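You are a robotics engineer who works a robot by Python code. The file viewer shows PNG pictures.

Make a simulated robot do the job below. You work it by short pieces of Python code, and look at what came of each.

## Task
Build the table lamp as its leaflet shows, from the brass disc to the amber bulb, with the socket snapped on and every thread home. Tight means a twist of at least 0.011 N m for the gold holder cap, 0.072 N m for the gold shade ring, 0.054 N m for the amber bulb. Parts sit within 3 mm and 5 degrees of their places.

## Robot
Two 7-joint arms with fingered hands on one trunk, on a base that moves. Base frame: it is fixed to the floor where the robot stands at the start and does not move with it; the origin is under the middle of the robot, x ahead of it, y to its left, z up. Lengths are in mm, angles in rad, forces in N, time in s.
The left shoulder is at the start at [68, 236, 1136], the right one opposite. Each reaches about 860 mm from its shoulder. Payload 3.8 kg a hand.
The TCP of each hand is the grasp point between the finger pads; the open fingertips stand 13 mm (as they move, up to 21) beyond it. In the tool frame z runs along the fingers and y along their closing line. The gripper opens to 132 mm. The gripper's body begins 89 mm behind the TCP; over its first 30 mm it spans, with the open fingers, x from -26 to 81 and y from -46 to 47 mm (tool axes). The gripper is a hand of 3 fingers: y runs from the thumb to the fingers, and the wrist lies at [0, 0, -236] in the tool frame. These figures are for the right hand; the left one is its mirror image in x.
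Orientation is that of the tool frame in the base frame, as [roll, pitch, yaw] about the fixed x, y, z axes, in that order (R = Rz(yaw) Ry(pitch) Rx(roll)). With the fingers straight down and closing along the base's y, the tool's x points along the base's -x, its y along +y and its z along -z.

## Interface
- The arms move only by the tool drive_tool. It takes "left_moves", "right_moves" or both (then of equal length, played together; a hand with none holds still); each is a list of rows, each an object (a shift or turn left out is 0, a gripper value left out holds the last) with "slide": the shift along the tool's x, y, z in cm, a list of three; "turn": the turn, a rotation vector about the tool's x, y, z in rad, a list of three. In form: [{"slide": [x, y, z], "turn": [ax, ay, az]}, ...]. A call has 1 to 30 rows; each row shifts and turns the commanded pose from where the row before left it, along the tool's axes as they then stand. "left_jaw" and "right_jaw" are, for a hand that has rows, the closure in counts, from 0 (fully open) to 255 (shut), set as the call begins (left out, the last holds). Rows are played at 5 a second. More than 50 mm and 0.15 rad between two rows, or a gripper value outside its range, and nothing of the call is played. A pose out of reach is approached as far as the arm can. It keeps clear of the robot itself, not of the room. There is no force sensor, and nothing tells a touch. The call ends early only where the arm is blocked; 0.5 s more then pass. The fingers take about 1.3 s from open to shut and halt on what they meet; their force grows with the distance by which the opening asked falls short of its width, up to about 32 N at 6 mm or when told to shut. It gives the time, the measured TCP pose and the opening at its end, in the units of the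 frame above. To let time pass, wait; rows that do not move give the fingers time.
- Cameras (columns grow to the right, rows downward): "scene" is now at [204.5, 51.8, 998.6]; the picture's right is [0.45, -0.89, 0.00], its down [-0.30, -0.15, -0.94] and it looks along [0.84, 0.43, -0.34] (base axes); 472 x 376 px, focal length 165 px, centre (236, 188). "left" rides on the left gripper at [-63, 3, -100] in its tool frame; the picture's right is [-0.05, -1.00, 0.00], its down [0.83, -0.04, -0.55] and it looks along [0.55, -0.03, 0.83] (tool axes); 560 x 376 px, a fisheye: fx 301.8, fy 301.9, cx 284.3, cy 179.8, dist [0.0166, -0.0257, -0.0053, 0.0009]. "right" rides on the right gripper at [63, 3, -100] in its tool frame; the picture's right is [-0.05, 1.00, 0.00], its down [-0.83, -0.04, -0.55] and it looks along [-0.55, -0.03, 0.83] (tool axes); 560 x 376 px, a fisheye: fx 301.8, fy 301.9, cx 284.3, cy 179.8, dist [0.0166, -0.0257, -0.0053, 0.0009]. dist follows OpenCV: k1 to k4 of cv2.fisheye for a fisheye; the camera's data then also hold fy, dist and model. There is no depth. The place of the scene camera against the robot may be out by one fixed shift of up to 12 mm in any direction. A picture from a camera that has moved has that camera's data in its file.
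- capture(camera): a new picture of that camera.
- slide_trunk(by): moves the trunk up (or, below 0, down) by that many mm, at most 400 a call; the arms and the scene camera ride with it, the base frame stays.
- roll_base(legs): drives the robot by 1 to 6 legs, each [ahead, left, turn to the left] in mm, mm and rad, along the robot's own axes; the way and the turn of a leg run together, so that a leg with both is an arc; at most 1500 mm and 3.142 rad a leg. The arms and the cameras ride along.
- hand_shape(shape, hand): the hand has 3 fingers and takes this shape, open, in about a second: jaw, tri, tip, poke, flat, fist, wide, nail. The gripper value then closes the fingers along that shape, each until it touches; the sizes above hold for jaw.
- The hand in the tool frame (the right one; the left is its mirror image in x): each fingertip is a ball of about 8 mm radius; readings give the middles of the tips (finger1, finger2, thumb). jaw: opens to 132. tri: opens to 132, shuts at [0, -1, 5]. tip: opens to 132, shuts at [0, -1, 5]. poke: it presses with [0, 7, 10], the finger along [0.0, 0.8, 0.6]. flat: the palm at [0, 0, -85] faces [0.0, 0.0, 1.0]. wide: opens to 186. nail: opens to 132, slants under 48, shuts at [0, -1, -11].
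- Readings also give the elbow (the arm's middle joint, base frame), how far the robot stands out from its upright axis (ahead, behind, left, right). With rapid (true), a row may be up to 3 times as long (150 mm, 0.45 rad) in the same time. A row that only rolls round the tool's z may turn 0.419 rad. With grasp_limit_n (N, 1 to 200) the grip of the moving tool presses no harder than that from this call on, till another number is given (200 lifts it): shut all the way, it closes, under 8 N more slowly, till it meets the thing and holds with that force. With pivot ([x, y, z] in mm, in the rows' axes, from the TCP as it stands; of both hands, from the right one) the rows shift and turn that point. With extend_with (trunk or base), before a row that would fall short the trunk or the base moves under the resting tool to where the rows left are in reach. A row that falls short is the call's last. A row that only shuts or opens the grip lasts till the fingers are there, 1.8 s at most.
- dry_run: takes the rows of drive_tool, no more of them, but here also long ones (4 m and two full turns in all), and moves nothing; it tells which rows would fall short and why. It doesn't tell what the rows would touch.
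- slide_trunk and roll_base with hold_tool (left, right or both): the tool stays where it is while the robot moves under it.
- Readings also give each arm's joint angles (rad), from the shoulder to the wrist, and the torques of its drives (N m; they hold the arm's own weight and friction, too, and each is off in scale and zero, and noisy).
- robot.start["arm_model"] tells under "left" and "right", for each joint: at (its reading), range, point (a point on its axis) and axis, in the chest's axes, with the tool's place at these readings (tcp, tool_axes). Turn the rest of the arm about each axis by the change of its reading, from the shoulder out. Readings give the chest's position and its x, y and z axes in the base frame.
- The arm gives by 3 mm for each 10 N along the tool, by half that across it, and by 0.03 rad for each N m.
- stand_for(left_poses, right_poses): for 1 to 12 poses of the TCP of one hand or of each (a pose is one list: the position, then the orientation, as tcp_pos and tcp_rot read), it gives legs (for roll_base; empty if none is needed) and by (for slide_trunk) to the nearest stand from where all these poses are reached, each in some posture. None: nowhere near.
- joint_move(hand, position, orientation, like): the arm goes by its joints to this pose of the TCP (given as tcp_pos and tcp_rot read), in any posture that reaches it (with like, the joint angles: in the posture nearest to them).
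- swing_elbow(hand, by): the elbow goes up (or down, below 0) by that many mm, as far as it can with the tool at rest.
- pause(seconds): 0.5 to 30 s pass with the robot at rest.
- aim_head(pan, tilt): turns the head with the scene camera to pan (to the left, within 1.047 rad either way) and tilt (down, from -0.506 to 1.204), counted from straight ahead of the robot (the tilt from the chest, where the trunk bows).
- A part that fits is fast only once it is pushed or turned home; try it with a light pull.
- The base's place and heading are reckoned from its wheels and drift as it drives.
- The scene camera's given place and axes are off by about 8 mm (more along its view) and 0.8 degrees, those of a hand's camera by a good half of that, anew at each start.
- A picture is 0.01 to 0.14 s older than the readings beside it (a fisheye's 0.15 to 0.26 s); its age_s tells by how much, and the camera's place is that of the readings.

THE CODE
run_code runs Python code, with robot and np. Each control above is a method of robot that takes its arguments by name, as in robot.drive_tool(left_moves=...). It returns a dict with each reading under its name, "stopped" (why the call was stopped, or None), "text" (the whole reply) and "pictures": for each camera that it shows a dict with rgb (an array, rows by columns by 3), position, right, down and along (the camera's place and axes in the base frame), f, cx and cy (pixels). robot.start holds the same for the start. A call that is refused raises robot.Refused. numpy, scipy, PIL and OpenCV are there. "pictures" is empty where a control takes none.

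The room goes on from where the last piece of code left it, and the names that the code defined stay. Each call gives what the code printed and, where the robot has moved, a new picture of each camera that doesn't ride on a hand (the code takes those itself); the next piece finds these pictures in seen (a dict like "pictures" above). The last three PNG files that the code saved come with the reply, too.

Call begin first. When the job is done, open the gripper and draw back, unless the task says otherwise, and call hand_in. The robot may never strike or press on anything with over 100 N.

Request:
begin()

```text
The code runs in /workdir/runs/start0.
time_s: 0.0
left_tcp_pos: [533.3, 290.3, 1037.1]
left_tcp_rot: [3.142, -0.001, 3.141]
left_grip_width: 131.9
left_shape: jaw
left_fingertips: [[-11.4, 74.4, 4.8], [12.3, 73.9, 4.9], [0.7, -74.7, 3.3]]
left_joint angles: [1.73, 1.239, -0.934, 1.538, -1.468, 1.88, -0.845]
left_joint torques: [13.63, 4.84, 6.49, -0.9, -0.09, 0.03, -0.1]
left_elbow: [299.8, 455.2, 1180.7]
right_tcp_pos: [412.3, -155.6, 1012.9]
right_tcp_rot: [3.138, -0.002, 3.141]
right_grip_width: 132.0
right_shape: jaw
right_fingertips: [[11.6, 74.0, 5.1], [-11.5, 74.4, 4.5], [-0.8, -74.6, 3.5]]
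right_joint angles: [2.96, -0.41, 2.56, 2.047, -1.981, -1.365, -2.349]
right_joint torques: [10.32, 6.74, -5.79, -3.0, 0.14, -0.03, 0.11]
right_elbow: [182.8, 30.1, 1303.1]
trunk travel left (down, up): [-426.0, 56.0]
robot x, y, heading: [-0.9, 1.4, -0.003]
stands out: [620.0, 280.0, 528.0, 309.0]
chest position: [23.0, -0.5, 1128.7]
chest axes: [[0.9401, 0.0, -0.341], [0.0, 1.0, 0.0], [0.341, 0.0, 0.9401]]
head pan, tilt: [0.469, 0.349]
at 0 s; pictures: scene
```

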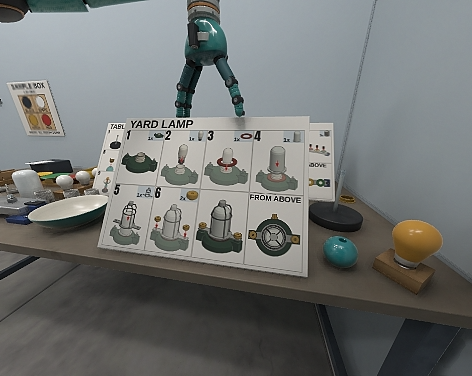

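```python
import numpy as np, cv2
from PIL import Image
print(robot.start.keys())
print(robot.start['arm_model'])
def save(p,name,s=2):
    im=Image.fromarray(np.asarray(p['rgb']).astype(np.uint8))
    im=im.resize((im.width*s,im.height*s),Image.LANCZOS); im.save(name)
for c in ['left','right','scene']:
    r=robot.capture(camera=c)
    p=r['pictures'][c]
    print({k:v for k,v in p.items() if k!='rgb'})
    save(p,c+'.png')
print(r['text'])
```

```text
dict_keys(['stopped', 'text', 'time_s', 'left_tcp_pos', 'left_tcp_rot', 'left_grip_width', 'left_shape', 'left_fingertips', 'left_joint angles', 'left_joint torques', 'left_elbow', 'right_tcp_pos', 'right_tcp_rot', 'right_grip_width', 'right_shape', 'right_fingertips', 'right_joint angles', 'right_joint torques', 'right_elbow', 'trunk travel left (down, up)', 'robot x, y, heading', 'stands out', 'chest position', 'chest axes', 'head pan, tilt', 'pictures', 'arm_model'])
{'left': {'at': [1.7291, 1.23936, -0.93427, 1.53746, -1.46712, 1.87972, -0.84491], 'range': [[-1.15192, 2.96706], [-0.40143, 2.56563], [-2.56563, 2.56563], [0.03491, 2.51327], [-2.86234, 2.86234], [-2.00713, 2.00713], [-3.00197, 3.00197]], 'point': [[20.0, 173.9, 0.0], [40.1, 235.9, 22.6], [96.5, 307.8, 54.2], [244.3, 456.2, 143.5], [314.9, 418.7, 203.0], [429.5, 290.7, 310.1], [448.3, 290.7, 258.4]], 'axis': [[0.0, -0.9553, -0.2955], [-0.1577, -0.2918, 0.9434], [-0.583, -0.7436, -0.3275], [0.6006, -0.123, -0.79], [-0.5663, 0.6321, -0.5289], [0.6236, 0.7482, 0.2266], [-0.3413, -0.0002, 0.94]], 'slides': [False, False, False, False, False, False, False], 'tcp': [510.2, 290.8, 87.9], 'tool_axes': [[-0.94, -0.0004, -0.3413], [-0.0004, 1.0, 0.0], [0.3413, 0.0002, -0.94]]}, 'right': {'at': [2.96008, -0.40998, 2.56005, 2.04657, -1.98095, -1.3652, -2.34956], 'range':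 [[-1.15192, 2.96706], [-0.40143, 2.56563], [-2.56563, 2.56563], [0.03491, 2.51327], [-2.86234, 2.86234], [-2.00713, 2.00713], [-3.00197, 3.00197]], 'point': [[20.0, -173.9, 0.0], [23.7, -231.0, 38.7], [36.9, -149.4, 88.9], [94.1, 30.9, 215.6], [178.8, -17.0, 237.6], [325.5, -156.0, 246.1], [344.2, -155.9, 194.4]], 'axis': [[0.0, -0.9553, 0.2955], [0.9836, -0.0534, -0.1725], [0.137, 0.8431, 0.52], [0.442, 0.4178, -0.7938], [0.7253, -0.6871, 0.0422], [-0.6603, -0.7117, -0.2398], [0.3388, 0.0027, -0.9408]], 'slides': [False, False, False, False, False, False, False], 'tcp': [405.6, -155.4, 23.8], 'tool_axes': [[-0.9408, 0.0, -0.3388], [-0.0009, 1.0, 0.0025], [0.3388, 0.0027, -0.9408]]}}
{'position': array([ 594.9,  294.4, 1138.8]), 'right': array([ 5.120e-02, -9.987e-01,  8.000e-04]), 'down': array([-0.8302, -0.0421,  0.556 ]), 'along': array([-0.5551, -0.0292, -0.8312]), 'f': 301.8, 'cx': 284.3, 'cy': 179.8, 'fy': 301.9, 'dist': array([ 0.0166, -0.0257, -0.0053,  0.0009]), 'model': 'fisheye', 'age_s': 0.202}
{'position': array([ 349.9, -152. , 1113.5]), 'right': array([0.0516, 0.9986, 0.0018]), 'down': array([ 0.8317, -0.044 ,  0.5536]), 'along': array([ 0.5529, -0.027 , -0.8328]), 'f': 301.8, 'cx': 284.3, 'cy': 179.8, 'fy': 301.9, 'dist': array([ 0.0166, -0.0257, -0.0053,  0.0009]), 'model': 'fisheye', 'age_s': 0.211}
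{'position': array([204.5,  51.8, 998.6]), 'right': array([ 0.4532, -0.8914,  0.    ]), 'down': array([-0.305 , -0.155 , -0.9397]), 'along': array([ 0.8376,  0.4258, -0.3421]), 'f': 165.2, 'cx': 236.0, 'cy': 188.0, 'age_s': 0.018}
taken
at 0 s; pictures: left.png, right.png, scene.png
```

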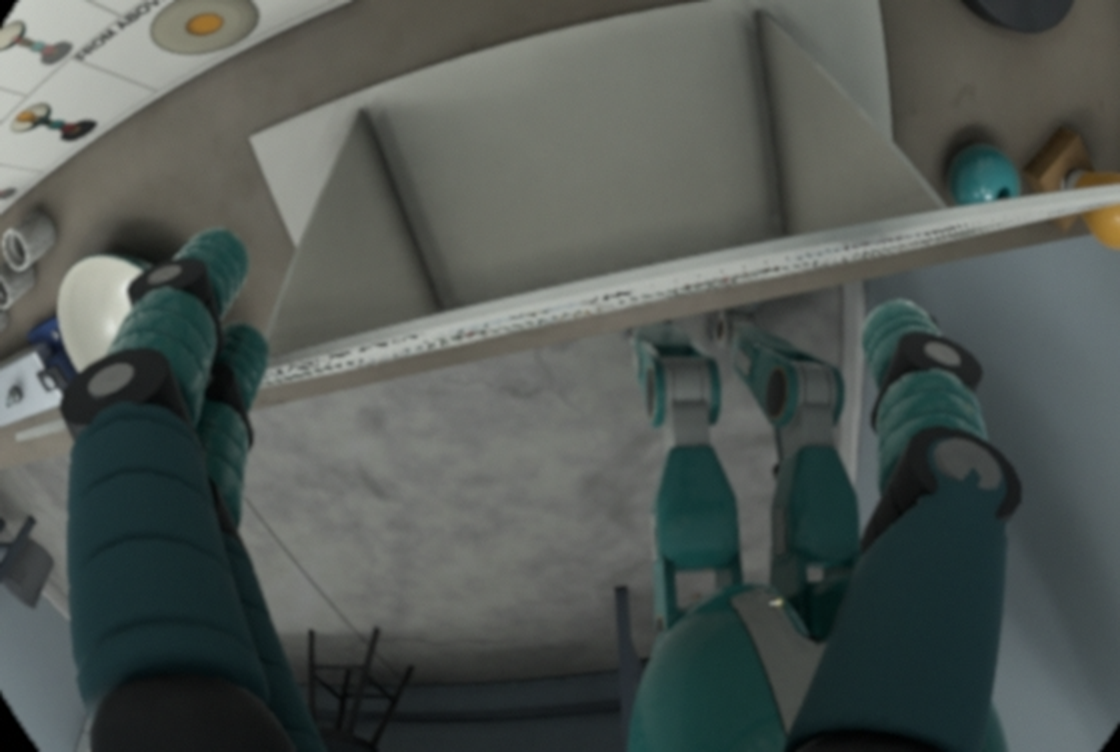

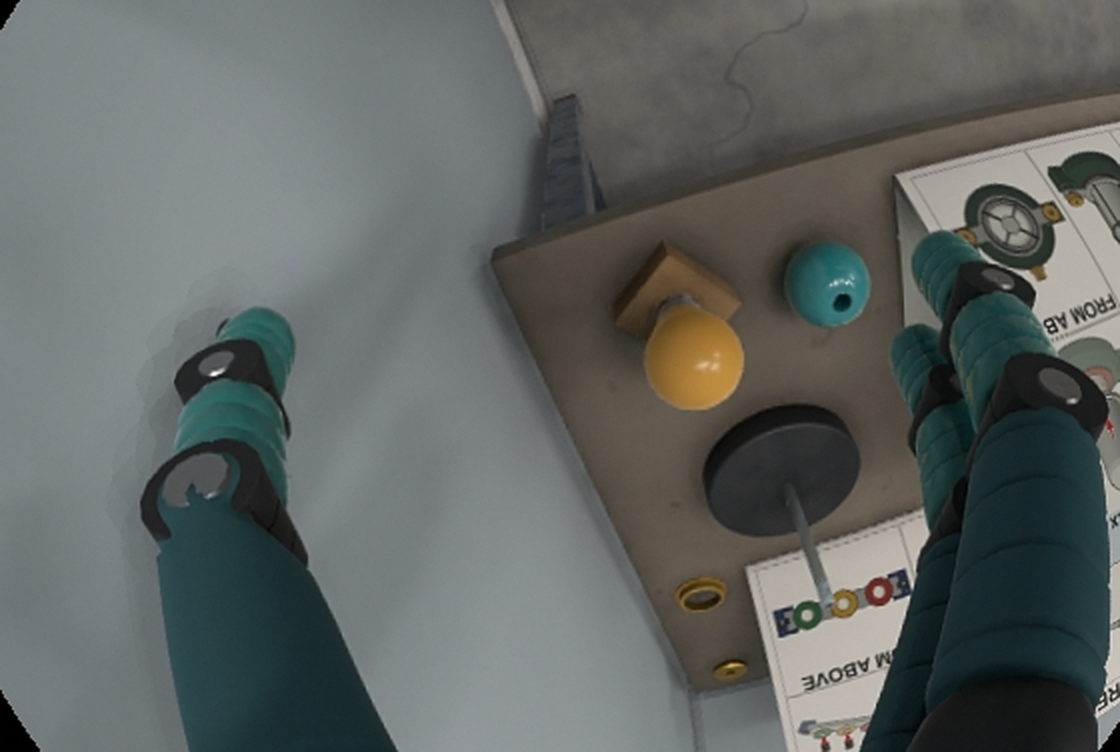

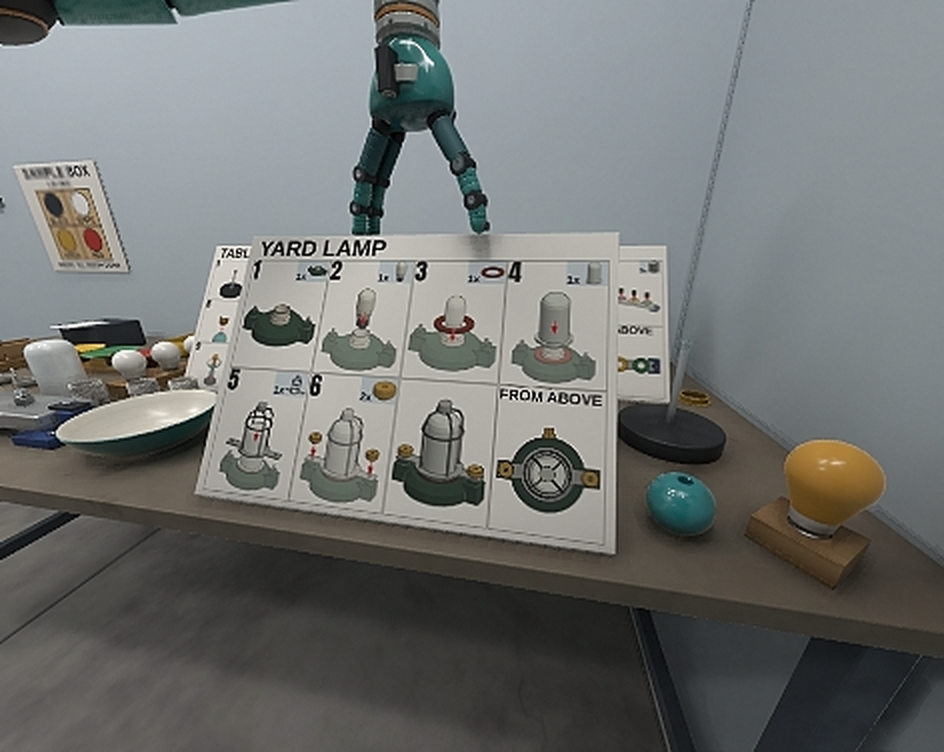

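```python
from scipy.spatial.transform import Rotation as Rot
import pickle, math
S={'last':robot.start}
def upd(r):
    if 'left_tcp_pos' in r: S['last']=r
    return r
def RPY(e): return Rot.from_euler('xyz',e).as_matrix()
def toRPY(R): return Rot.from_matrix(R).as_euler('xyz')
def pose(h):
    r=S['last']; return np.array(r[h+'_tcp_pos'],float), RPY(r[h+'_tcp_rot'])
PICS={}
def cap(c,name=None,s=2):
    r=robot.capture(camera=c); p=r['pictures'][c]
    if name: PICS[name]=p; save(p,name+'.png',s)
    return p
def ray(p,u,v):
    x=(u-p['cx'])/p['f']; y=(v-p['cy'])/p.get('fy',p['f'])
    if p.get('model')=='fisheye':
        td=math.hypot(x,y); k=p['dist']; t=td
        for _ in range(20):
            f=t*(1+k[0]*t**2+k[1]*t**4+k[2]*t**6+k[3]*t**8)-td
            d=1+3*k[0]*t**2+5*k[1]*t**4+7*k[2]*t**6+9*k[3]*t**8
            t-=f/d
        s=math.sin(t)/max(td,1e-9); d=np.array([x*s,y*s,math.cos(t)])
    else: d=np.array([x,y,1.]); d/=np.linalg.norm(d)
    return d[0]*np.array(p['right'])+d[1]*np.array(p['down'])+d[2]*np.array(p['along'])
def proj(p,X):
    X=np.atleast_2d(np.array(X,float))-np.array(p['position'])
    x=X@np.array(p['right']); y=X@np.array(p['down']); z=X@np.array(p['along'])
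    if p.get('model')=='fisheye':
        r=np.hypot(x,y); t=np.arctan2(r,z); k=p['dist']
        td=t*(1+k[0]*t**2+k[1]*t**4+k[2]*t**6+k[3]*t**8); s=td/np.maximum(r,1e-9)
        return np.stack([p['cx']+p['f']*x*s,p['cy']+p['fy']*y*s],-1)
    return np.stack([p['cx']+p['f']*x/z,p['cy']+p['f']*y/z],-1)
def onz(p,u,v,z):
    d=ray(p,u,v); o=np.array(p['position']); return o+d*(z-o[2])/d[2]
def tri(obs):
    A=np.zeros((3,3)); b=np.zeros(3)
    for p,u,v in obs:
        d=ray(p,u,v); M=np.eye(3)-np.outer(d,d); A+=M; b+=M@np.array(p['position'])
    X=np.linalg.solve(A,b)
    return X,[round(float(np.linalg.norm(np.cross(X-np.array(p['position']),ray(p,u,v)))),1) for p,u,v in obs]
np.set_printoptions(precision=3,suppress=True,linewidth=160)
for i,(pan,tilt) in enumerate([(1.04,0.1),(0.0,0.2),(-0.9,0.1)]):
    r=upd(robot.aim_head(pan=pan,tilt=tilt)); cap('scene','h%d'%i)
print(r['text'])
```

```text
time_s: 4.3
left_tcp_pos: [533.3, 290.3, 1037.1]
left_tcp_rot: [3.142, -0.001, 3.141]
left_grip_width: 131.9
left_shape: jaw
left_fingertips: [[-11.4, 74.4, 4.8], [12.3, 73.9, 4.9], [0.7, -74.7, 3.3]]
left_joint angles: [1.73, 1.239, -0.934, 1.538, -1.468, 1.88, -0.845]
left_joint torques: [13.39, 4.97, 6.45, -0.17, 0.03, 0.02, 0.02]
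left_elbow: [299.8, 455.2, 1180.7]
right_tcp_pos: [412.3, -155.6, 1012.9]
right_tcp_rot: [3.138, -0.002, 3.141]
right_grip_width: 132.0
right_shape: jaw
right_fingertips: [[11.6, 74.0, 5.1], [-11.5, 74.4, 4.5], [-0.8, -74.6, 3.5]]
right_joint angles: [2.96, -0.41, 2.56, 2.047, -1.981, -1.365, -2.349]
right_joint torques: [10.41, 6.56, -5.74, -2.87, 0.1, -0.04, 0.08]
right_elbow: [182.8, 30.1, 1303.1]
trunk travel left (down, up): [-426.0, 56.0]
robot x, y, heading: [-0.9, 1.4, -0.003]
stands out: [620.0, 280.0, 528.0, 309.0]
chest position: [23.0, -0.5, 1128.7]
chest axes: [[0.9401, 0.0, -0.341], [0.0, 1.0, 0.0], [0.341, 0.0, 0.9401]]
head pan, tilt: [-0.798, 0.099]
cut short: leg 1
at 4 s; pictures: scene, h0.png, h1.png, h2.png
```

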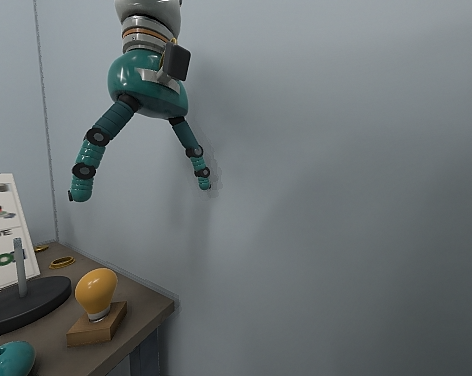

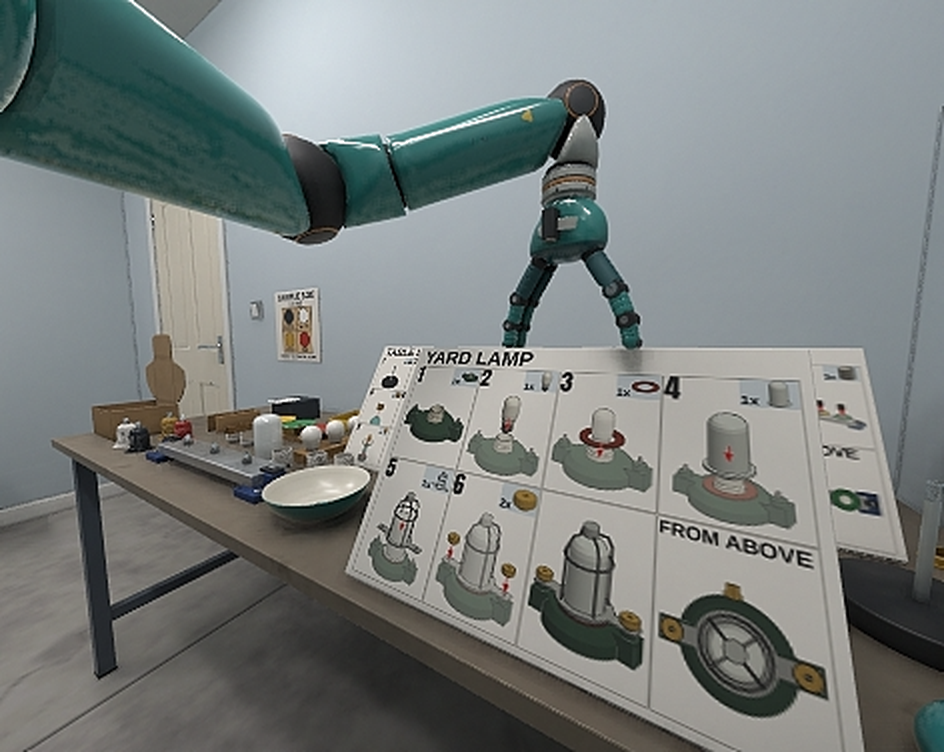

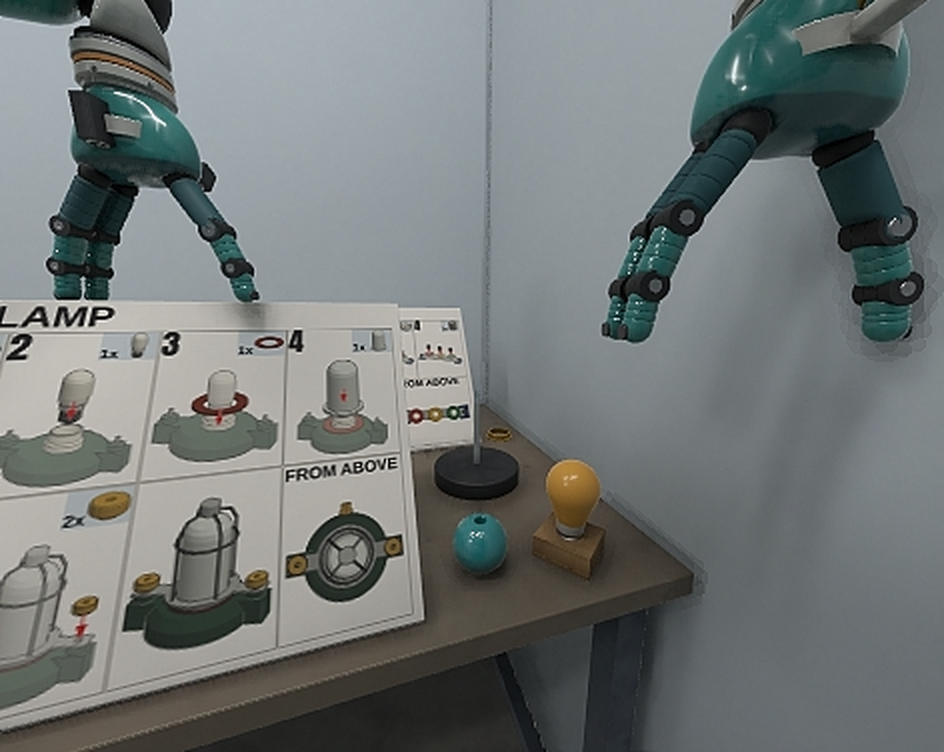

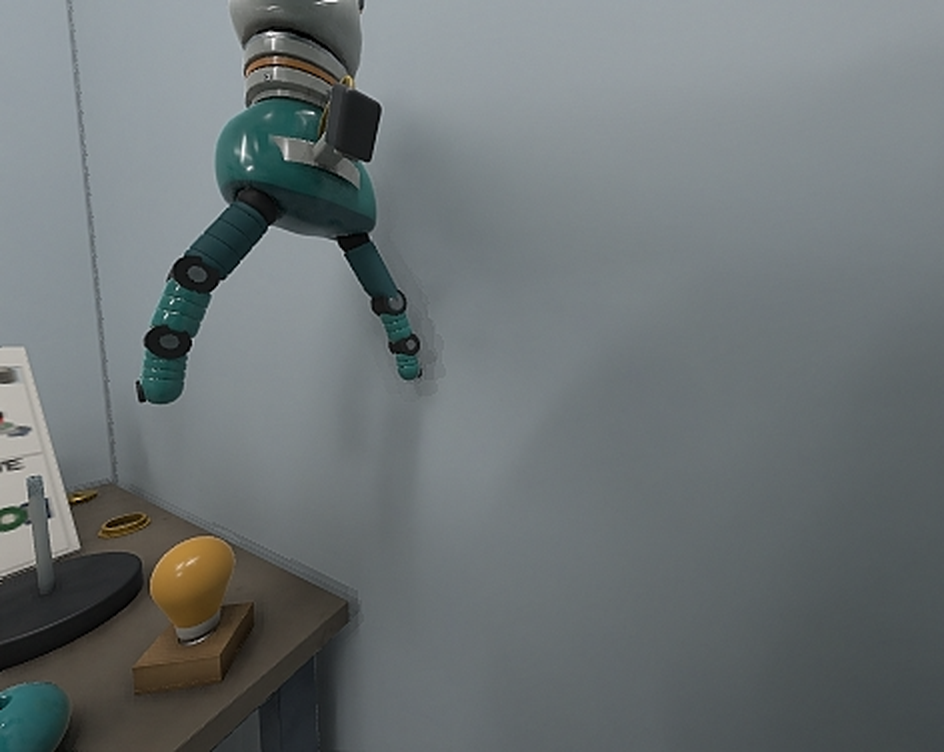

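```python
r=upd(robot.aim_head(pan=0.1,tilt=0.3)); print(r['stopped'],r['head pan, tilt'])
pr=cap('right','r0'); pl=cap('left','l0')
h1=PICS['h1']; h0=PICS['h0'];h2=PICS['h2']
s0=robot.start['pictures']['scene']
print('corner',tri([(pr,246,129.5),(h1,346.5,287),(h2,174,300)]))
print('ball top',tri([(pr,421,150.5),(h1,240,260),(s0,343,240)]))
print('bulb',tri([(pr,347,179),(h1,286.5,244),(s0,417,241)]))
print('rod top',tri([(pr,414,301),(h1,238.5,196),(h2,18,238.5)]))
print('rod bot',tri([(pr,395,243),(h1,238.5,232),(h2,23,297)]))
print('ring',tri([(pr,350.5,297),(h1,249.5,217),(h2,62,262)]))
```

```text
None [0.099, 0.3]
corner (array([ 499.58 , -215.187,  760.893]), [8.2, 3.2, 5.4])
ball top (array([508.18 ,  -4.428, 815.242]), [8.2, 4.4, 3.9])
bulb (array([526.655, -99.33 , 837.354]), [10.4, 4.0, 6.8])
rod top (array([683.789,  -5.343, 903.06 ]), [9.8, 6.4, 5.3])
rod bot (array([685.874,  -2.956, 788.56 ]), [11.9, 6.9, 5.1])
ring (array([862.403, -52.105, 767.043]), [9.3, 5.9, 3.8])
at 6 s; pictures: scene, r0.png, l0.png
```

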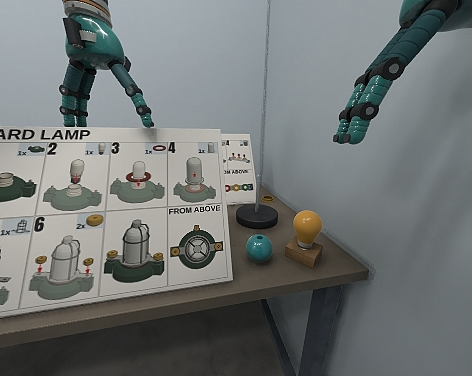

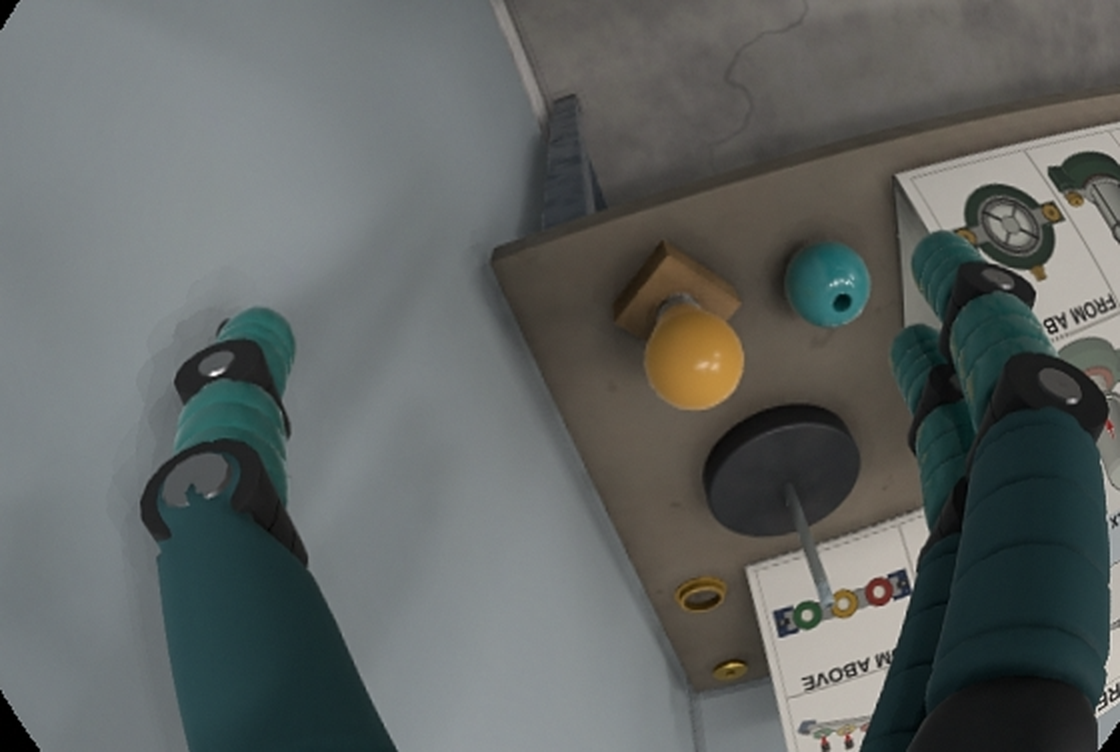

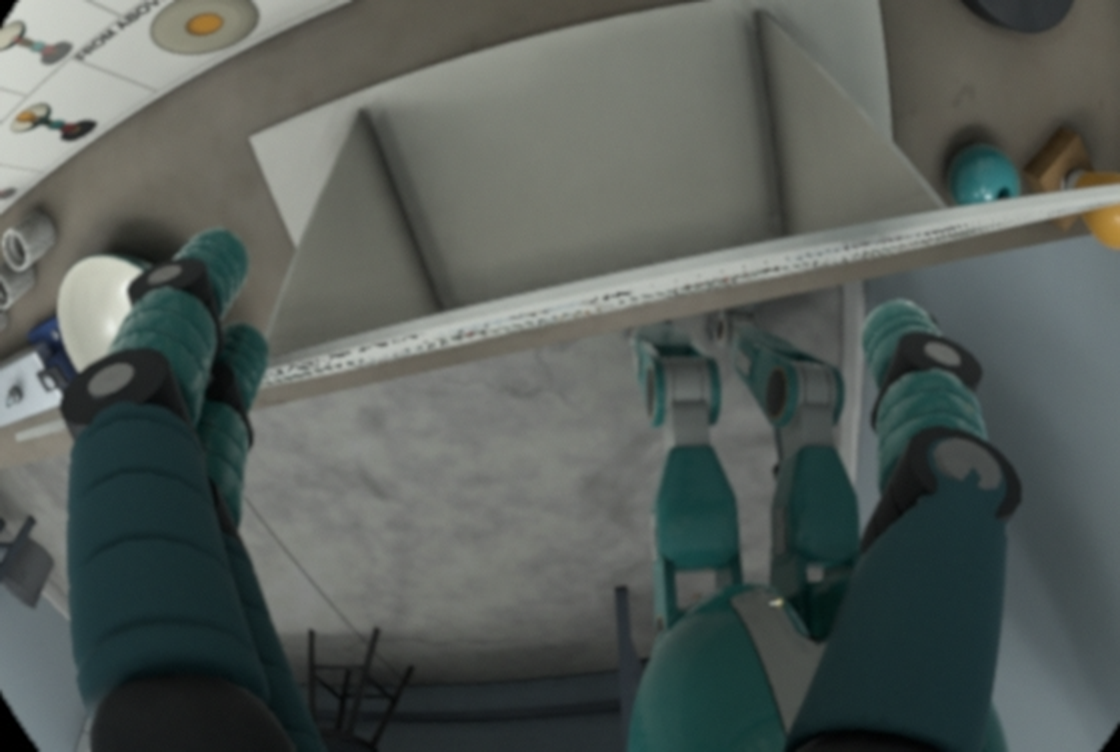

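```python
Z=762
for n,(u,v) in dict(c=(492,260),far=(693,692),edge1=(800,170),edge2=(1110,105),yardR=(893,176),sigR=(746,566),sig2=(920,510),ring=(701,594),disc=(730,670),base=(782,455)).items():
    print(n,onz(pr,u/2,v/2,Z))
for n,(u,v) in dict(yardbackL=(250,135),yardbackR=(880,0),tabL=(0,215),tabR=(350,2),shade=(110,320),socket=(35,235),edge=(0,465)).items():
    print(n,onz(pl,u/2,v/2,Z))
for n,(u,v) in dict(cornerL=(52,440),yardL=(345,572),shade=(315,520),edge=(260,555)).items():
    print(n,onz(h0,u/2,v/2,Z))
print('yard topR',tri([(h1,199,152),(s0,309.5,116.5),(h0,433,175)]))
print('yard topL',tri([(s0,126.5,117.5),(h0,211,173.5)]))
print(onz(pr,545/2,130/2,0),onz(pr,500/2,10/2,0))
```

```text
c [ 504.555 -208.309  762.   ]
far [1129.809  -23.656  762.   ]
edge1 [449.881 -12.786 762.   ]
edge2 [370.111 265.392 762.   ]
yardR [451.033  55.103 762.   ]
sigR [837.799  -0.591 762.   ]
sig2 [782.508 178.674 762.   ]
ring [881.015 -41.807 762.   ]
disc [1070.98    18.379  762.   ]
base [687.239   7.907 762.   ]
yardbackL [515.067 505.96  762.   ]
yardbackR [627.992  97.35  762.   ]
tabL [477.992 817.331 762.   ]
tabR [598.297 427.551 762.   ]
shade [364.966 691.329 762.   ]
socket [453.062 764.987 762.   ]
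edge [ 128.384 1057.473  762.   ]
cornerL [ -29.435 1516.793  762.   ]
yardL [326.303 442.92  762.   ]
shade [341.607 585.723 762.   ]
edge [262.694 547.601 762.   ]
yard topR (array([ 496.832,   65.731, 1018.905]), [4.5, 10.9, 6.9])
yard topL (array([ 463.511,  474.151, 1021.293]), [1.1, 1.1])
[ 581.154 -205.385    0.   ] [ 351.274 -269.981    0.   ]
at 6 s; pictures: none, as the robot has not moved
```

```python
TH=0.287; T0=np.array([502.,-211,0]); 
def Rz(a): return Rot.from_rotvec([0,0,a]).as_matrix()
def Ry(a): return Rot.from_rotvec([0,a,0]).as_matrix()
def Rx(a): return Rot.from_rotvec([a,0,0]).as_matrix()
def W(a,b,z): return T0+Rz(TH)@np.array([a,b,z],float)
def TB(X): return Rz(TH).T@(np.array(X,float)-T0)
DOWN=RPY([np.pi,0,np.pi])
def mkrows(p0,R0,wps,step=30,astep=0.12):
    rows=[]
    for p1,R1 in wps:
        p1=np.array(p1,float)
        rv=Rot.from_matrix(R0.T@R1).as_rotvec()
        n=max(1,int(np.ceil(max(np.linalg.norm(p1-p0)/step,np.linalg.norm(rv)/astep)-1e-6)))
        R=R0
        for i in range(n):
            rows.append({'slide':[float(x) for x in R.T@(p1-p0)/n/10],'turn':[float(x) for x in rv/n]})
            R=R@Rot.from_rotvec(rv/n).as_matrix()
        p0,R0=p1,R1
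    return rows
def st(h):
    r=S['last']; p,R=pose(h)
    print(h,'tcp',p,'tab',TB(p),'rpy',np.array(r[h+'_tcp_rot']),'w',r[h+'_grip_width'],'q',np.array(r[h+'_joint angles']),'elb',TB(r[h+'_elbow']).round(),'stop',r['stopped'],'t',r['time_s'])
def dry(h,wps):
    p0,R0=pose(h); rows=mkrows(p0,R0,wps,step=200,astep=0.5)
    r=robot.dry_run(**{h+'_moves':rows}); print(r['text']); return r
def go(h,wps,step=30,astep=0.12,quiet=False,**kw):
    p0,R0=pose(h); rows=mkrows(p0,R0,wps,step,astep)
    for i in range(0,len(rows),30):
        r=upd(robot.drive_tool(**{h+'_moves':rows[i:i+30]},**kw))
        if r['stopped'] or 'short' in r['text']:
            print('!!',r['stopped'],[l for l in r['text'].split('\n') if 'short' in l]); break
    if not quiet: st(h)
    return r
p,R=pose('left')
R1=Rz(TH)@Ry(-1.45)@DOWN
print(R1)
wps=[(p+[0,0,80],R),(W(110,810,1080),R1)]
dry('left',wps)
```

```text
[[-0.116 -0.283  0.952]
 [-0.034  0.959  0.281]
 [-0.993  0.    -0.121]]
left hand would fall short: row 4 (row 4: joint 2 at its end (1 is at the shoulder); short by 83.0 mm and 0.349 rad; another posture of the arm reaches the last pose; with extend_with the robot looks for a place from which the rows are in reach)
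left fingertips at the last pose, as now bent (base frame): [[362.0, 670.0, 1092.0], [359.0, 669.0, 1068.0], [402.0, 527.0, 1080.0]]
at 6 s; pictures: scene
```

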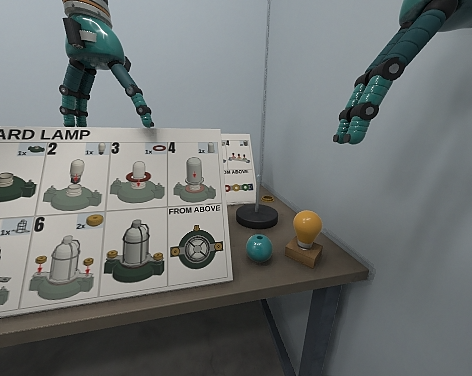

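```python
from scipy.optimize import least_squares
AM=robot.start['arm_model']
def chest(r=None):
    r=r or S['last']; return np.array(r['chest position'],float), np.array(r['chest axes'],float).T
def fk(h,q,ch=None,pts=False):
    m=AM[h]; cp,cR=ch or chest()
    R=np.eye(3); t=np.zeros(3); P=[]
    for i in range(7):
        pt=np.array(m['point'][i]); ax=np.array(m['axis'][i]); ax=ax/np.linalg.norm(ax)
        P.append(cp+cR@(R@pt+t))
        Ri=cv2.Rodrigues(ax*(q[i]-m['at'][i]))[0]
        t=R@(pt-Ri@pt)+t; R=R@Ri
    p=cp+cR@(R@np.array(m['tcp'])+t); Rt=cR@R@np.array(m['tool_axes']).T
    return (p,Rt,P) if pts else (p,Rt)
for h in ['left','right']:
    p,R,P=fk(h,S['last'][h+'_joint angles'],pts=True); print(p,toRPY(R),P)
p,R=pose('left')
R1=Rz(TH)@Ry(-1.0)@DOWN
wps=[(p+[0,0,80],R),(W(170,800,1100),R1)]
dry('left',wps)
```

```text
[ 532.751  290.072 1037.788] [3.141 0.002 3.141] [array([  41.802,  173.4  , 1121.88 ]), array([  68.408,  235.395, 1136.289]), array([ 132.239,  307.259, 1146.801]), array([ 301.697,  455.565, 1180.465]), array([ 388.283,  417.973, 1212.422]), array([ 532.331,  289.82 , 1274.197]), array([ 532.451,  289.856, 1219.183])]
[ 412.321 -156.029 1012.696] [ 3.139 -0.002  3.141] [array([  41.802, -174.4  , 1121.88 ]), array([  58.478, -231.5  , 1156.999]), array([  88.01 , -149.899, 1199.687]), array([ 184.998,   30.401, 1299.282]), array([ 272.105,  -17.535, 1291.061]), array([ 412.849, -156.593, 1248.994]), array([ 412.793, -156.502, 1194.014])]
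every row is in reach
left fingertips at the last pose, as now bent (base frame): [[427.0, 679.0, 1108.0], [414.0, 675.0, 1088.0], [462.0, 534.0, 1098.0]]
at 6 s; pictures: scene
```

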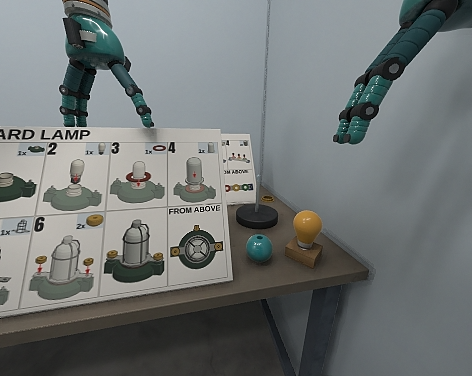

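```python
r=go('left',wps)
print(wps[-1][0],toRPY(wps[-1][1]))
p=cap('left','l1')
print(r['text'])
```

```text
left tcp [ 437.4  604.2 1099.1] tab [ 168.806  800.143 1099.1  ] rpy [ 3.138  1.002 -2.856] w 131.9 q [ 1.855  2.445 -1.557  2.065 -1.738  0.597 -1.019] elb [-325.  861. 1231.] stop None t 9.1
[ 438.586  604.401 1100.   ] [ 3.142  1.    -2.855]
time_s: 9.1
left_tcp_pos: [437.4, 604.2, 1099.1]
left_tcp_rot: [3.138, 1.002, -2.856]
left_grip_width: 131.9
left_shape: jaw
left_fingertips: [[-11.4, 74.4, 4.8], [12.3, 73.9, 4.9], [0.7, -74.7, 3.3]]
left_joint angles: [1.855, 2.445, -1.557, 2.065, -1.738, 0.597, -1.019]
left_joint torques: [0.33, 0.09, 6.63, -1.73, -0.3, -0.62, -0.02]
left_elbow: [-53.2, 523.0, 1231.3]
right_tcp_pos: [412.2, -155.6, 1013.0]
right_tcp_rot: [3.138, -0.002, 3.141]
right_grip_width: 132.0
right_shape: jaw
right_fingertips: [[11.6, 74.0, 5.1], [-11.5, 74.4, 4.5], [-0.8, -74.6, 3.5]]
right_joint angles: [2.962, -0.408, 2.56, 2.047, -1.983, -1.365, -2.349]
right_joint torques: [10.25, 6.38, -5.91, -2.81, 0.12, -0.02, 0.15]
right_elbow: [182.8, 30.1, 1303.1]
left joints allow a turn about the tool's z of: [1.92, -4.189]
trunk travel left (down, up): [-426.0, 56.0]
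robot x, y, heading: [-0.9, 1.4, -0.003]
stands out: [476.0, 280.0, 689.0, 309.0]
chest position: [23.1, -0.4, 1128.2]
chest axes: [[0.9396, -0.0001, -0.3422], [0.0, 1.0, 0.0], [0.3422, 0.0, 0.9396]]
head pan, tilt: [0.099, 0.3]
at 9 s; pictures: scene, l1.png
```

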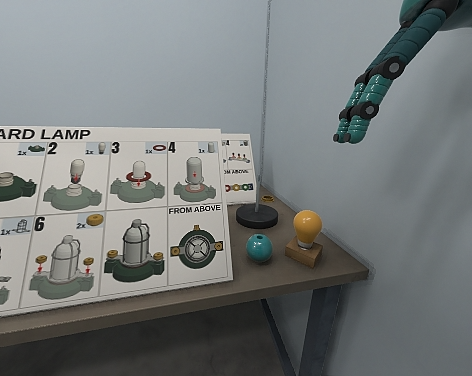

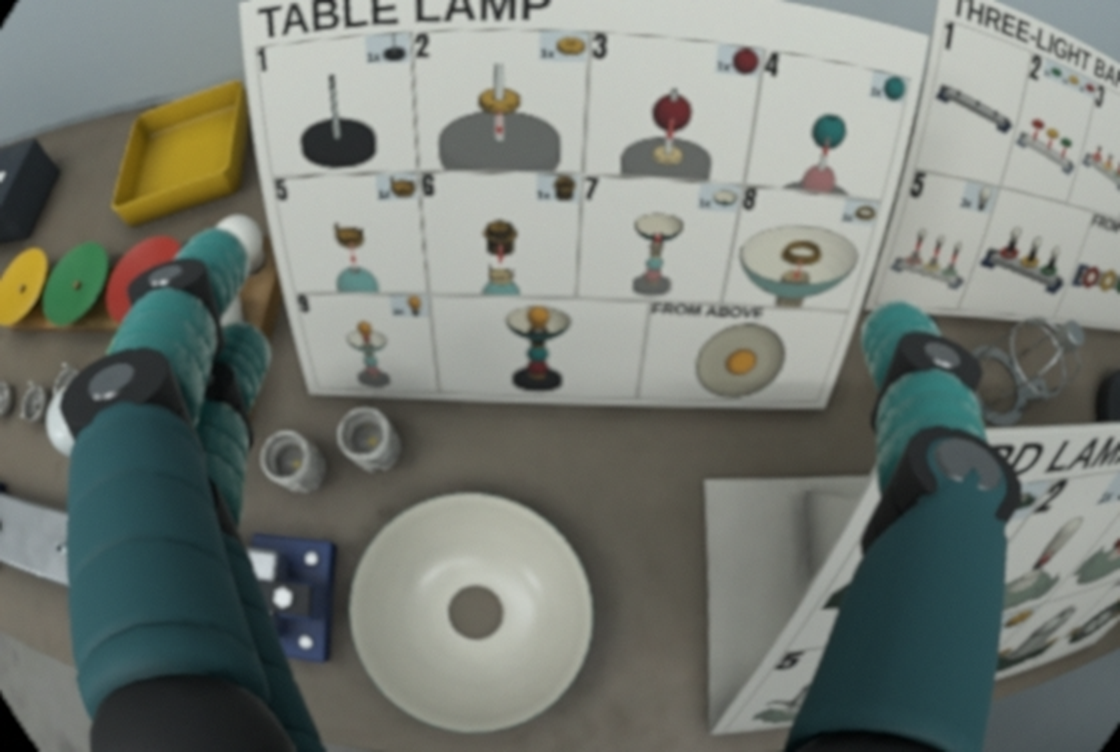

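```python
l1=PICS['l1']
for n,(u,v) in dict(tabL=(310,395),tabR=(826,408),sigL=(866,310),yardbackL=(706,480),yardfrontL=(712,735),shade=(476,612)).items():
    print(n,TB(onz(l1,u/2,v/2,Z)))
print(TB(onz(l1,930/2,35/2,1020)))
p,R=pose('left')
r=go('left',[(W(380,800,1130),Rz(TH)@Ry(-1.0)@DOWN)])
cap('left','l2')
r=go('left',[(W(380,500,1130),Rz(TH)@Ry(-0.8)@DOWN)])
cap('left','l3')
```

```text
tabL [ 271.191 1000.553  762.   ]
tabR [278.891 571.269 762.   ]
sigL [377.215 512.565 762.   ]
yardbackL [217.055 681.233 762.   ]
yardfrontL [ 21.242 677.196 762.   ]
shade [112.727 850.269 762.   ]
[ 446.47   563.989 1020.   ]
left tcp [ 640.4  666.5 1133. ] tab [ 381.138  802.43  1133.   ] rpy [ 3.139  0.997 -2.859] w 131.9 q [ 1.841  1.765 -1.457  1.176 -1.475  0.681 -1.386] elb [-112.  812. 1223.] stop None t 11.1
left tcp [ 724.3  374.4 1129.2] tab [ 378.92   498.528 1129.2  ] rpy [-3.132  0.804 -2.843] w 131.9 q [ 2.133  1.295 -1.529  1.34  -1.852  1.134 -0.668] elb [ -15.  689. 1250.] stop None t 13.7
at 14 s; pictures: scene, l2.png, l3.png
```

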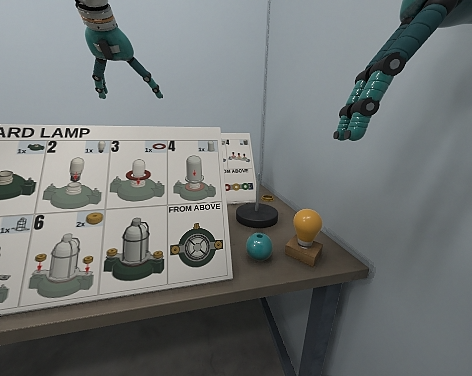

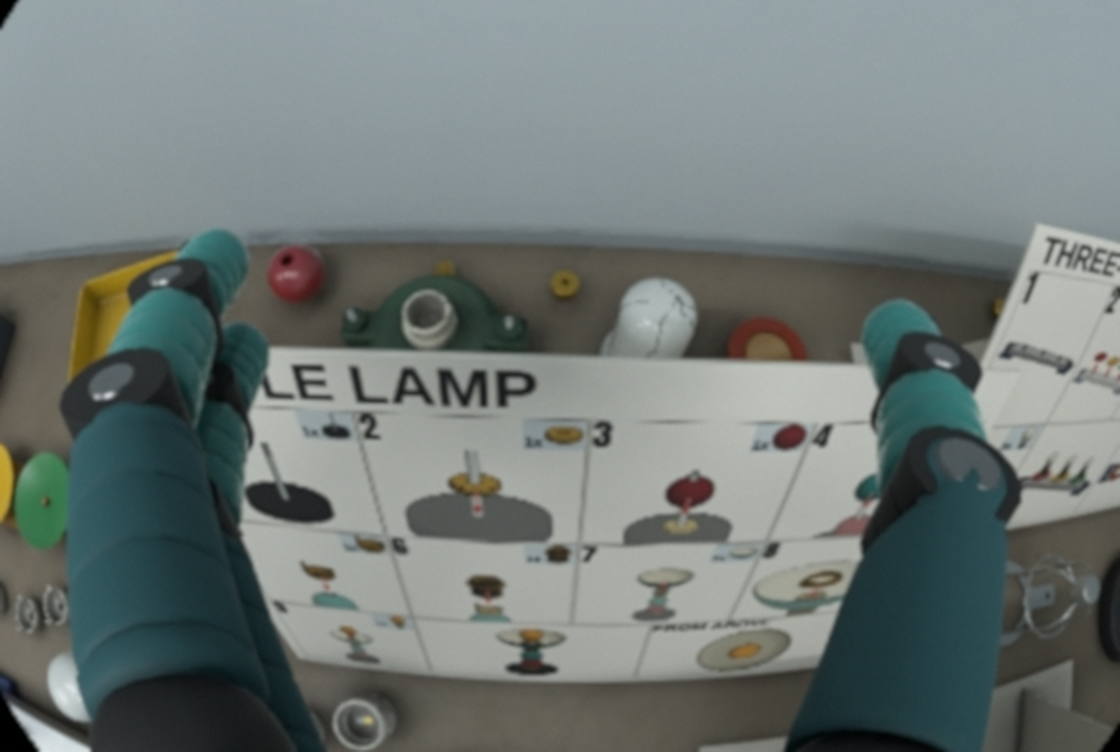

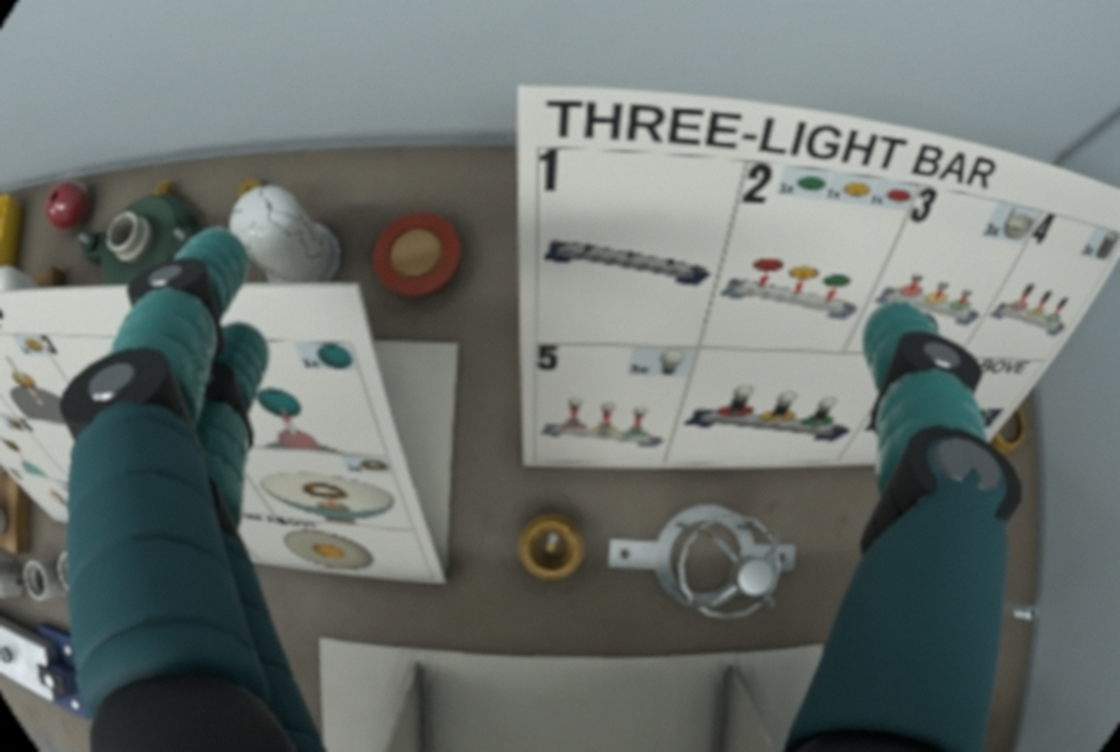

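```python
l2=PICS['l2'];l3=PICS['l3']
print('red',TB(tri([(l2,297/2,274/2),(l3,68/2,205/2)])[0]))
print('tab top R',TB(tri([(l1,930/2,35/2),(l3,360/2,285/2)])[0]))
print('3L top L',TB(tri([(l2,1037/2,224/2),(l3,518/2,86/2)])[0]))
print('socket',TB(onz(l3,551/2,547/2,Z+40)),'cage',TB(onz(l3,710/2,560/2,Z)), 'back',TB(onz(l3,450/2,145/2,Z)))
wps=[(W(520,430,1140),Rz(TH-0.5)@Ry(-0.7)@DOWN)]
dry('left',wps)
```

```text
red [ 602.571 1049.01   780.075]
tab top R [ 424.324  577.82  1030.881]
3L top L [ 522.093  522.609 1028.411]
socket [308.883 494.167 802.   ] cage [296.438 364.178 762.   ] back [655.783 604.662 762.   ]
left hand would fall short: row 2 (row 2: the arm is stretched; short by 65.0 mm and 0.209 rad; no clear posture reaches the last pose from here; it does with the base 200.0 mm ahead and 0.0 to the left; with extend_with the robot looks for a place from which the rows are in reach)
left fingertips at the last pose, as now bent (base frame): [[908.0, 418.0, 1144.0], [890.0, 422.0, 1129.0], [866.0, 274.0, 1137.0]]
at 14 s; pictures: scene
```

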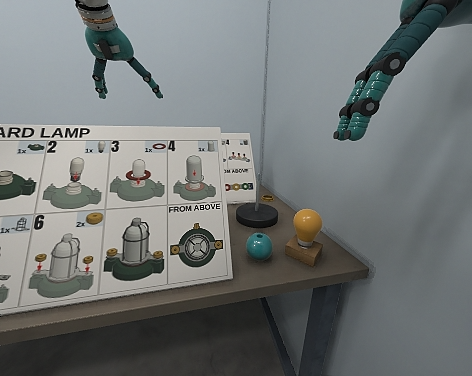

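```python
l0=PICS['l0']
for n,(u,v) in dict(ch1=(312,630),ch2=(376,628),ch3=(410,668),leg=(622,588),wall=(520,680),chair2=(30,520),foot1=(640,335),foot2=(715,325),skirt=(850,300),skirt2=(850,500)).items():
    print(n,TB(onz(l0,u/2,v/2,0)))
r=go('left',[(W(150,600,1140),Rz(TH)@DOWN)])
cap('left','l4')
p,R=pose('right')
dry('right',[(p+[0,60,120],R)])
```

```text
ch1 [-1522.992  1924.135     0.   ]
ch2 [-1518.727  1622.353     0.   ]
ch3 [-1846.26   1631.026     0.   ]
leg [-1417.778   675.069     0.   ]
wall [-2007.928  1201.69      0.   ]
chair2 [-784.905 3192.59     0.   ]
foot1 [-481.852  465.76     0.   ]
foot2 [-494.833  296.301    0.   ]
skirt [-499.907  -29.562    0.   ]
skirt2 [-1200.75    -69.078     0.   ]
left tcp [ 478.   407.7 1140.2] tab [ 152.121  600.187 1140.2  ] rpy [ 3.139 -0.002 -2.86 ] w 131.9 q [ 2.217  1.566 -1.431  1.461 -1.234  1.918 -0.866] elb [ -78.  762. 1267.] stop None t 16.0
right hand would fall short: row 1 (row 1: joint 1, 2, 3 at its end (1 is at the shoulder); short by 131.0 mm and 0.0 rad; another posture of the arm reaches the last pose; with extend_with the robot looks for a place from which the rows are in reach)
right fingertips at the last pose, as now bent (base frame): [[400.0, -21.0, 1128.0], [424.0, -21.0, 1128.0], [412.0, -170.0, 1129.0]]
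at 16 s; pictures: scene, l4.png
```

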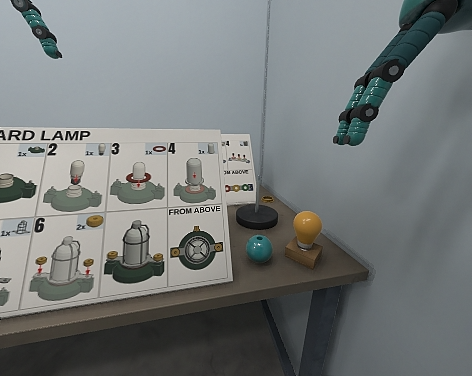

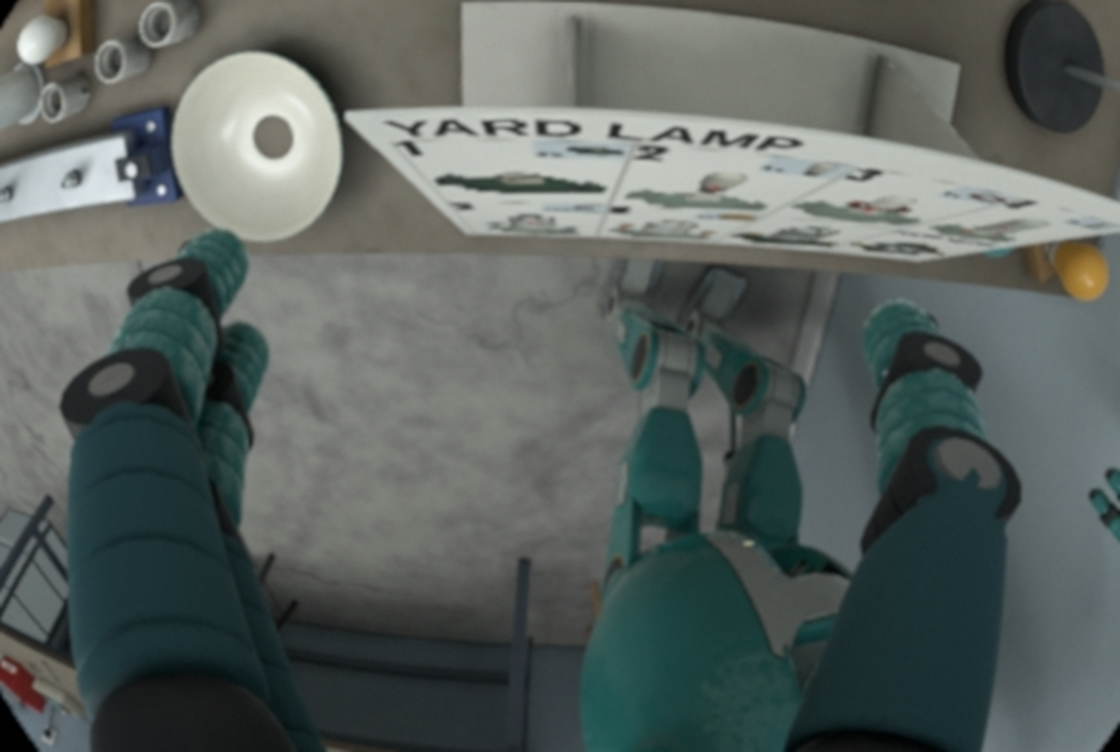

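```python
def bs():
    r=S['last']; x,y,h=r['robot x, y, heading']; cp,cR=chest()
    print('base tab',TB([x,y,0])[:2],'head',round(h-TH,3),'chest',TB(cp),'bow',round(math.asin(cR[2,0]*-1),3),'out',r['stands out'],'trunk',r['trunk travel left (down, up)'],'stop',r['stopped'])
r=upd(robot.roll_base(legs=[[-250,150,0],[0,300,0.287]])); bs(); st('left'); st('right')
r=upd(robot.aim_head(pan=0.0,tilt=0.2))
```

```text
base tab [-576.349  855.336] head 0.019 chest [-554.62   851.946 1129.2  ] bow 0.345 out [563.0, 280.0, 564.0, 308.0] trunk [-427.0, 55.0] stop None
left tcp [  40.3  974.6 1141.6] tab [-107.2   1267.802 1141.6  ] rpy [ 3.137 -0.001 -2.556] w 131.9 q [ 2.217  1.564 -1.433  1.459 -1.236  1.918 -0.866] elb [-376. 1352. 1267.] stop None t 21.1
right tcp [ 145.4  418.2 1012.4] tab [-163.903  704.409 1012.4  ] rpy [ 3.14  -0.001 -2.838] w 132.0 q [ 2.953 -0.41   2.56   2.046 -1.977 -1.363 -2.351] elb [-394.  888. 1298.] stop None t 21.1
at 22 s; pictures: scene
```

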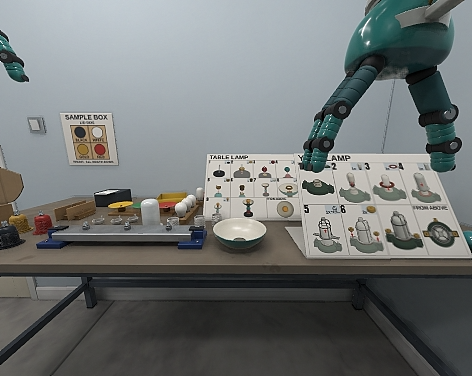

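```python
def lims(h): a=np.array(AM[h]['range']); return a[:,0],a[:,1]
def ik(h,p,R,q0=None,ch=None,w=0.01,marg=0.03):
    lo,hi=lims(h); q0=np.array(S['last'][h+'_joint angles'] if q0 is None else q0,float)
    q0=np.clip(q0,lo+marg+1e-3,hi-marg-1e-3)
    def f(q):
        pp,RR=fk(h,q,ch); return np.r_[(pp-p)/100,Rot.from_matrix(R.T@RR).as_rotvec()*2,w*(q-q0)]
    s=least_squares(f,q0,bounds=(lo+marg,hi-marg),max_nfev=60)
    e=f(s.x); return s.x,np.linalg.norm(e[:3])*100,np.linalg.norm(e[3:6])/2
ql=np.array([2.133,1.295,-1.529,1.34,-1.852,1.134,-0.668])
for h in ['left','right']:
    p,R,P=fk(h,ql,pts=True); print(h,TB(p),toRPY(Rz(-TH)@R),TB(P[3]))
for q in [np.zeros(7),[1.57,0,0,0,0,0,0],[1.57,1.57,0,0,0,0,0],[1.57,1.57,0,1.57,0,0,0]]:
  for h in ['left','right']:
    p,R,P=fk(h,q,ch=(np.zeros(3),np.eye(3)),pts=True); print(h,q,p,toRPY(R),P[3])
```

```text
left [ 139.748 1237.777 1140.598] [-3.128  0.817 -2.824] [-297.51  1300.681 1255.411]
right [ 151.875  488.174 1140.61 ] [-3.128 -0.817 -0.285] [-282.967  411.315 1255.455]
left [0. 0. 0. 0. 0. 0. 0.] [  20.078  242.823 -856.431] [3.142 0.    1.571] [  49.642  242.855 -322.419]
right [0. 0. 0. 0. 0. 0. 0.] [  20.049 -242.853 -856.305] [-3.141  0.     1.571] [  49.618 -242.905 -322.469]
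left [1.57, 0, 0, 0, 0, 0, 0] [858.55   -4.804 -55.896] [ 1.663 -0.286  1.258] [348.42  137.128  19.379]
right [1.57, 0, 0, 0, 0, 0, 0] [858.438   4.732 -55.903] [1.663 0.286 1.884] [ 348.482 -137.167   19.366]
left [1.57, 1.57, 0, 0, 0, 0, 0] [ 294.166 1018.375  261.018] [ 1.284 -0.088  2.854] [135.944 522.344 138.694]
right [1.57, 1.57, 0, 0, 0, 0, 0] [  294.248 -1018.245   261.077] [1.284 0.089 0.288] [ 136.061 -522.398  138.734]
left [1.57, 1.57, 0, 1.57, 0, 0, 0] [145.166 391.968 657.308] [-0.286 -0.088  2.854] [135.944 522.344 138.694]
right [1.57, 1.57, 0, 1.57, 0, 0, 0] [ 145.463 -391.947  657.144] [-0.286  0.088  0.288] [ 136.061 -522.398  138.734]
at 22 s; pictures: none, as the robot has not moved
```

```python
DOWNR=RPY([np.pi,0,0])
def HR(h,pitch=0,yaw=0,spin=0):
    # fingers down, pitched forward by pitch, heading yaw in the table frame; spin about the tool's z
    return Rz(TH+yaw)@Ry(-pitch)@(DOWN if h=='left' else DOWNR)@Rz(spin)
def jm(h,p,R,like=None):
    kw={} if like is None else {'like':[float(x) for x in like]}
    r=upd(robot.joint_move(hand=h,position=[float(x) for x in p],orientation=[float(x) for x in toRPY(R)],**kw)); st(h); return r
pt=W(-120,600,1120); Rt=HR('right',0.5)
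q,e1,e2=ik('right',pt,Rt,ql); print(q,e1,e2)
r=jm('right',pt,Rt,q)
print(r['text'])
```

```text
[ 2.321  1.654 -1.418  2.228 -1.444  1.472 -0.461] 0.004768619981300548 1.4428189558577497e-05
Traceback (most recent call last):
  File "code13", line 11, in <module>
    r=jm('right',pt,Rt,q)
  File "code13", line 8, in jm
    r=upd(robot.joint_move(hand=h,position=[float(x) for x in p],orientation=[float(x) for x in toRPY(R)],**kw)); st(h); return r
          ~~~~~~~~~~~~~~~~^^^^^^^^^^^^^^^^^^^^^^^^^^^^^^^^^^^^^^^^^^^^^^^^^^^^^^^^^^^^^^^^^^^^^^^^^^^^^^^^^^^^^
Refused: it found no way there; nothing moved
at 22 s; pictures: scene
```

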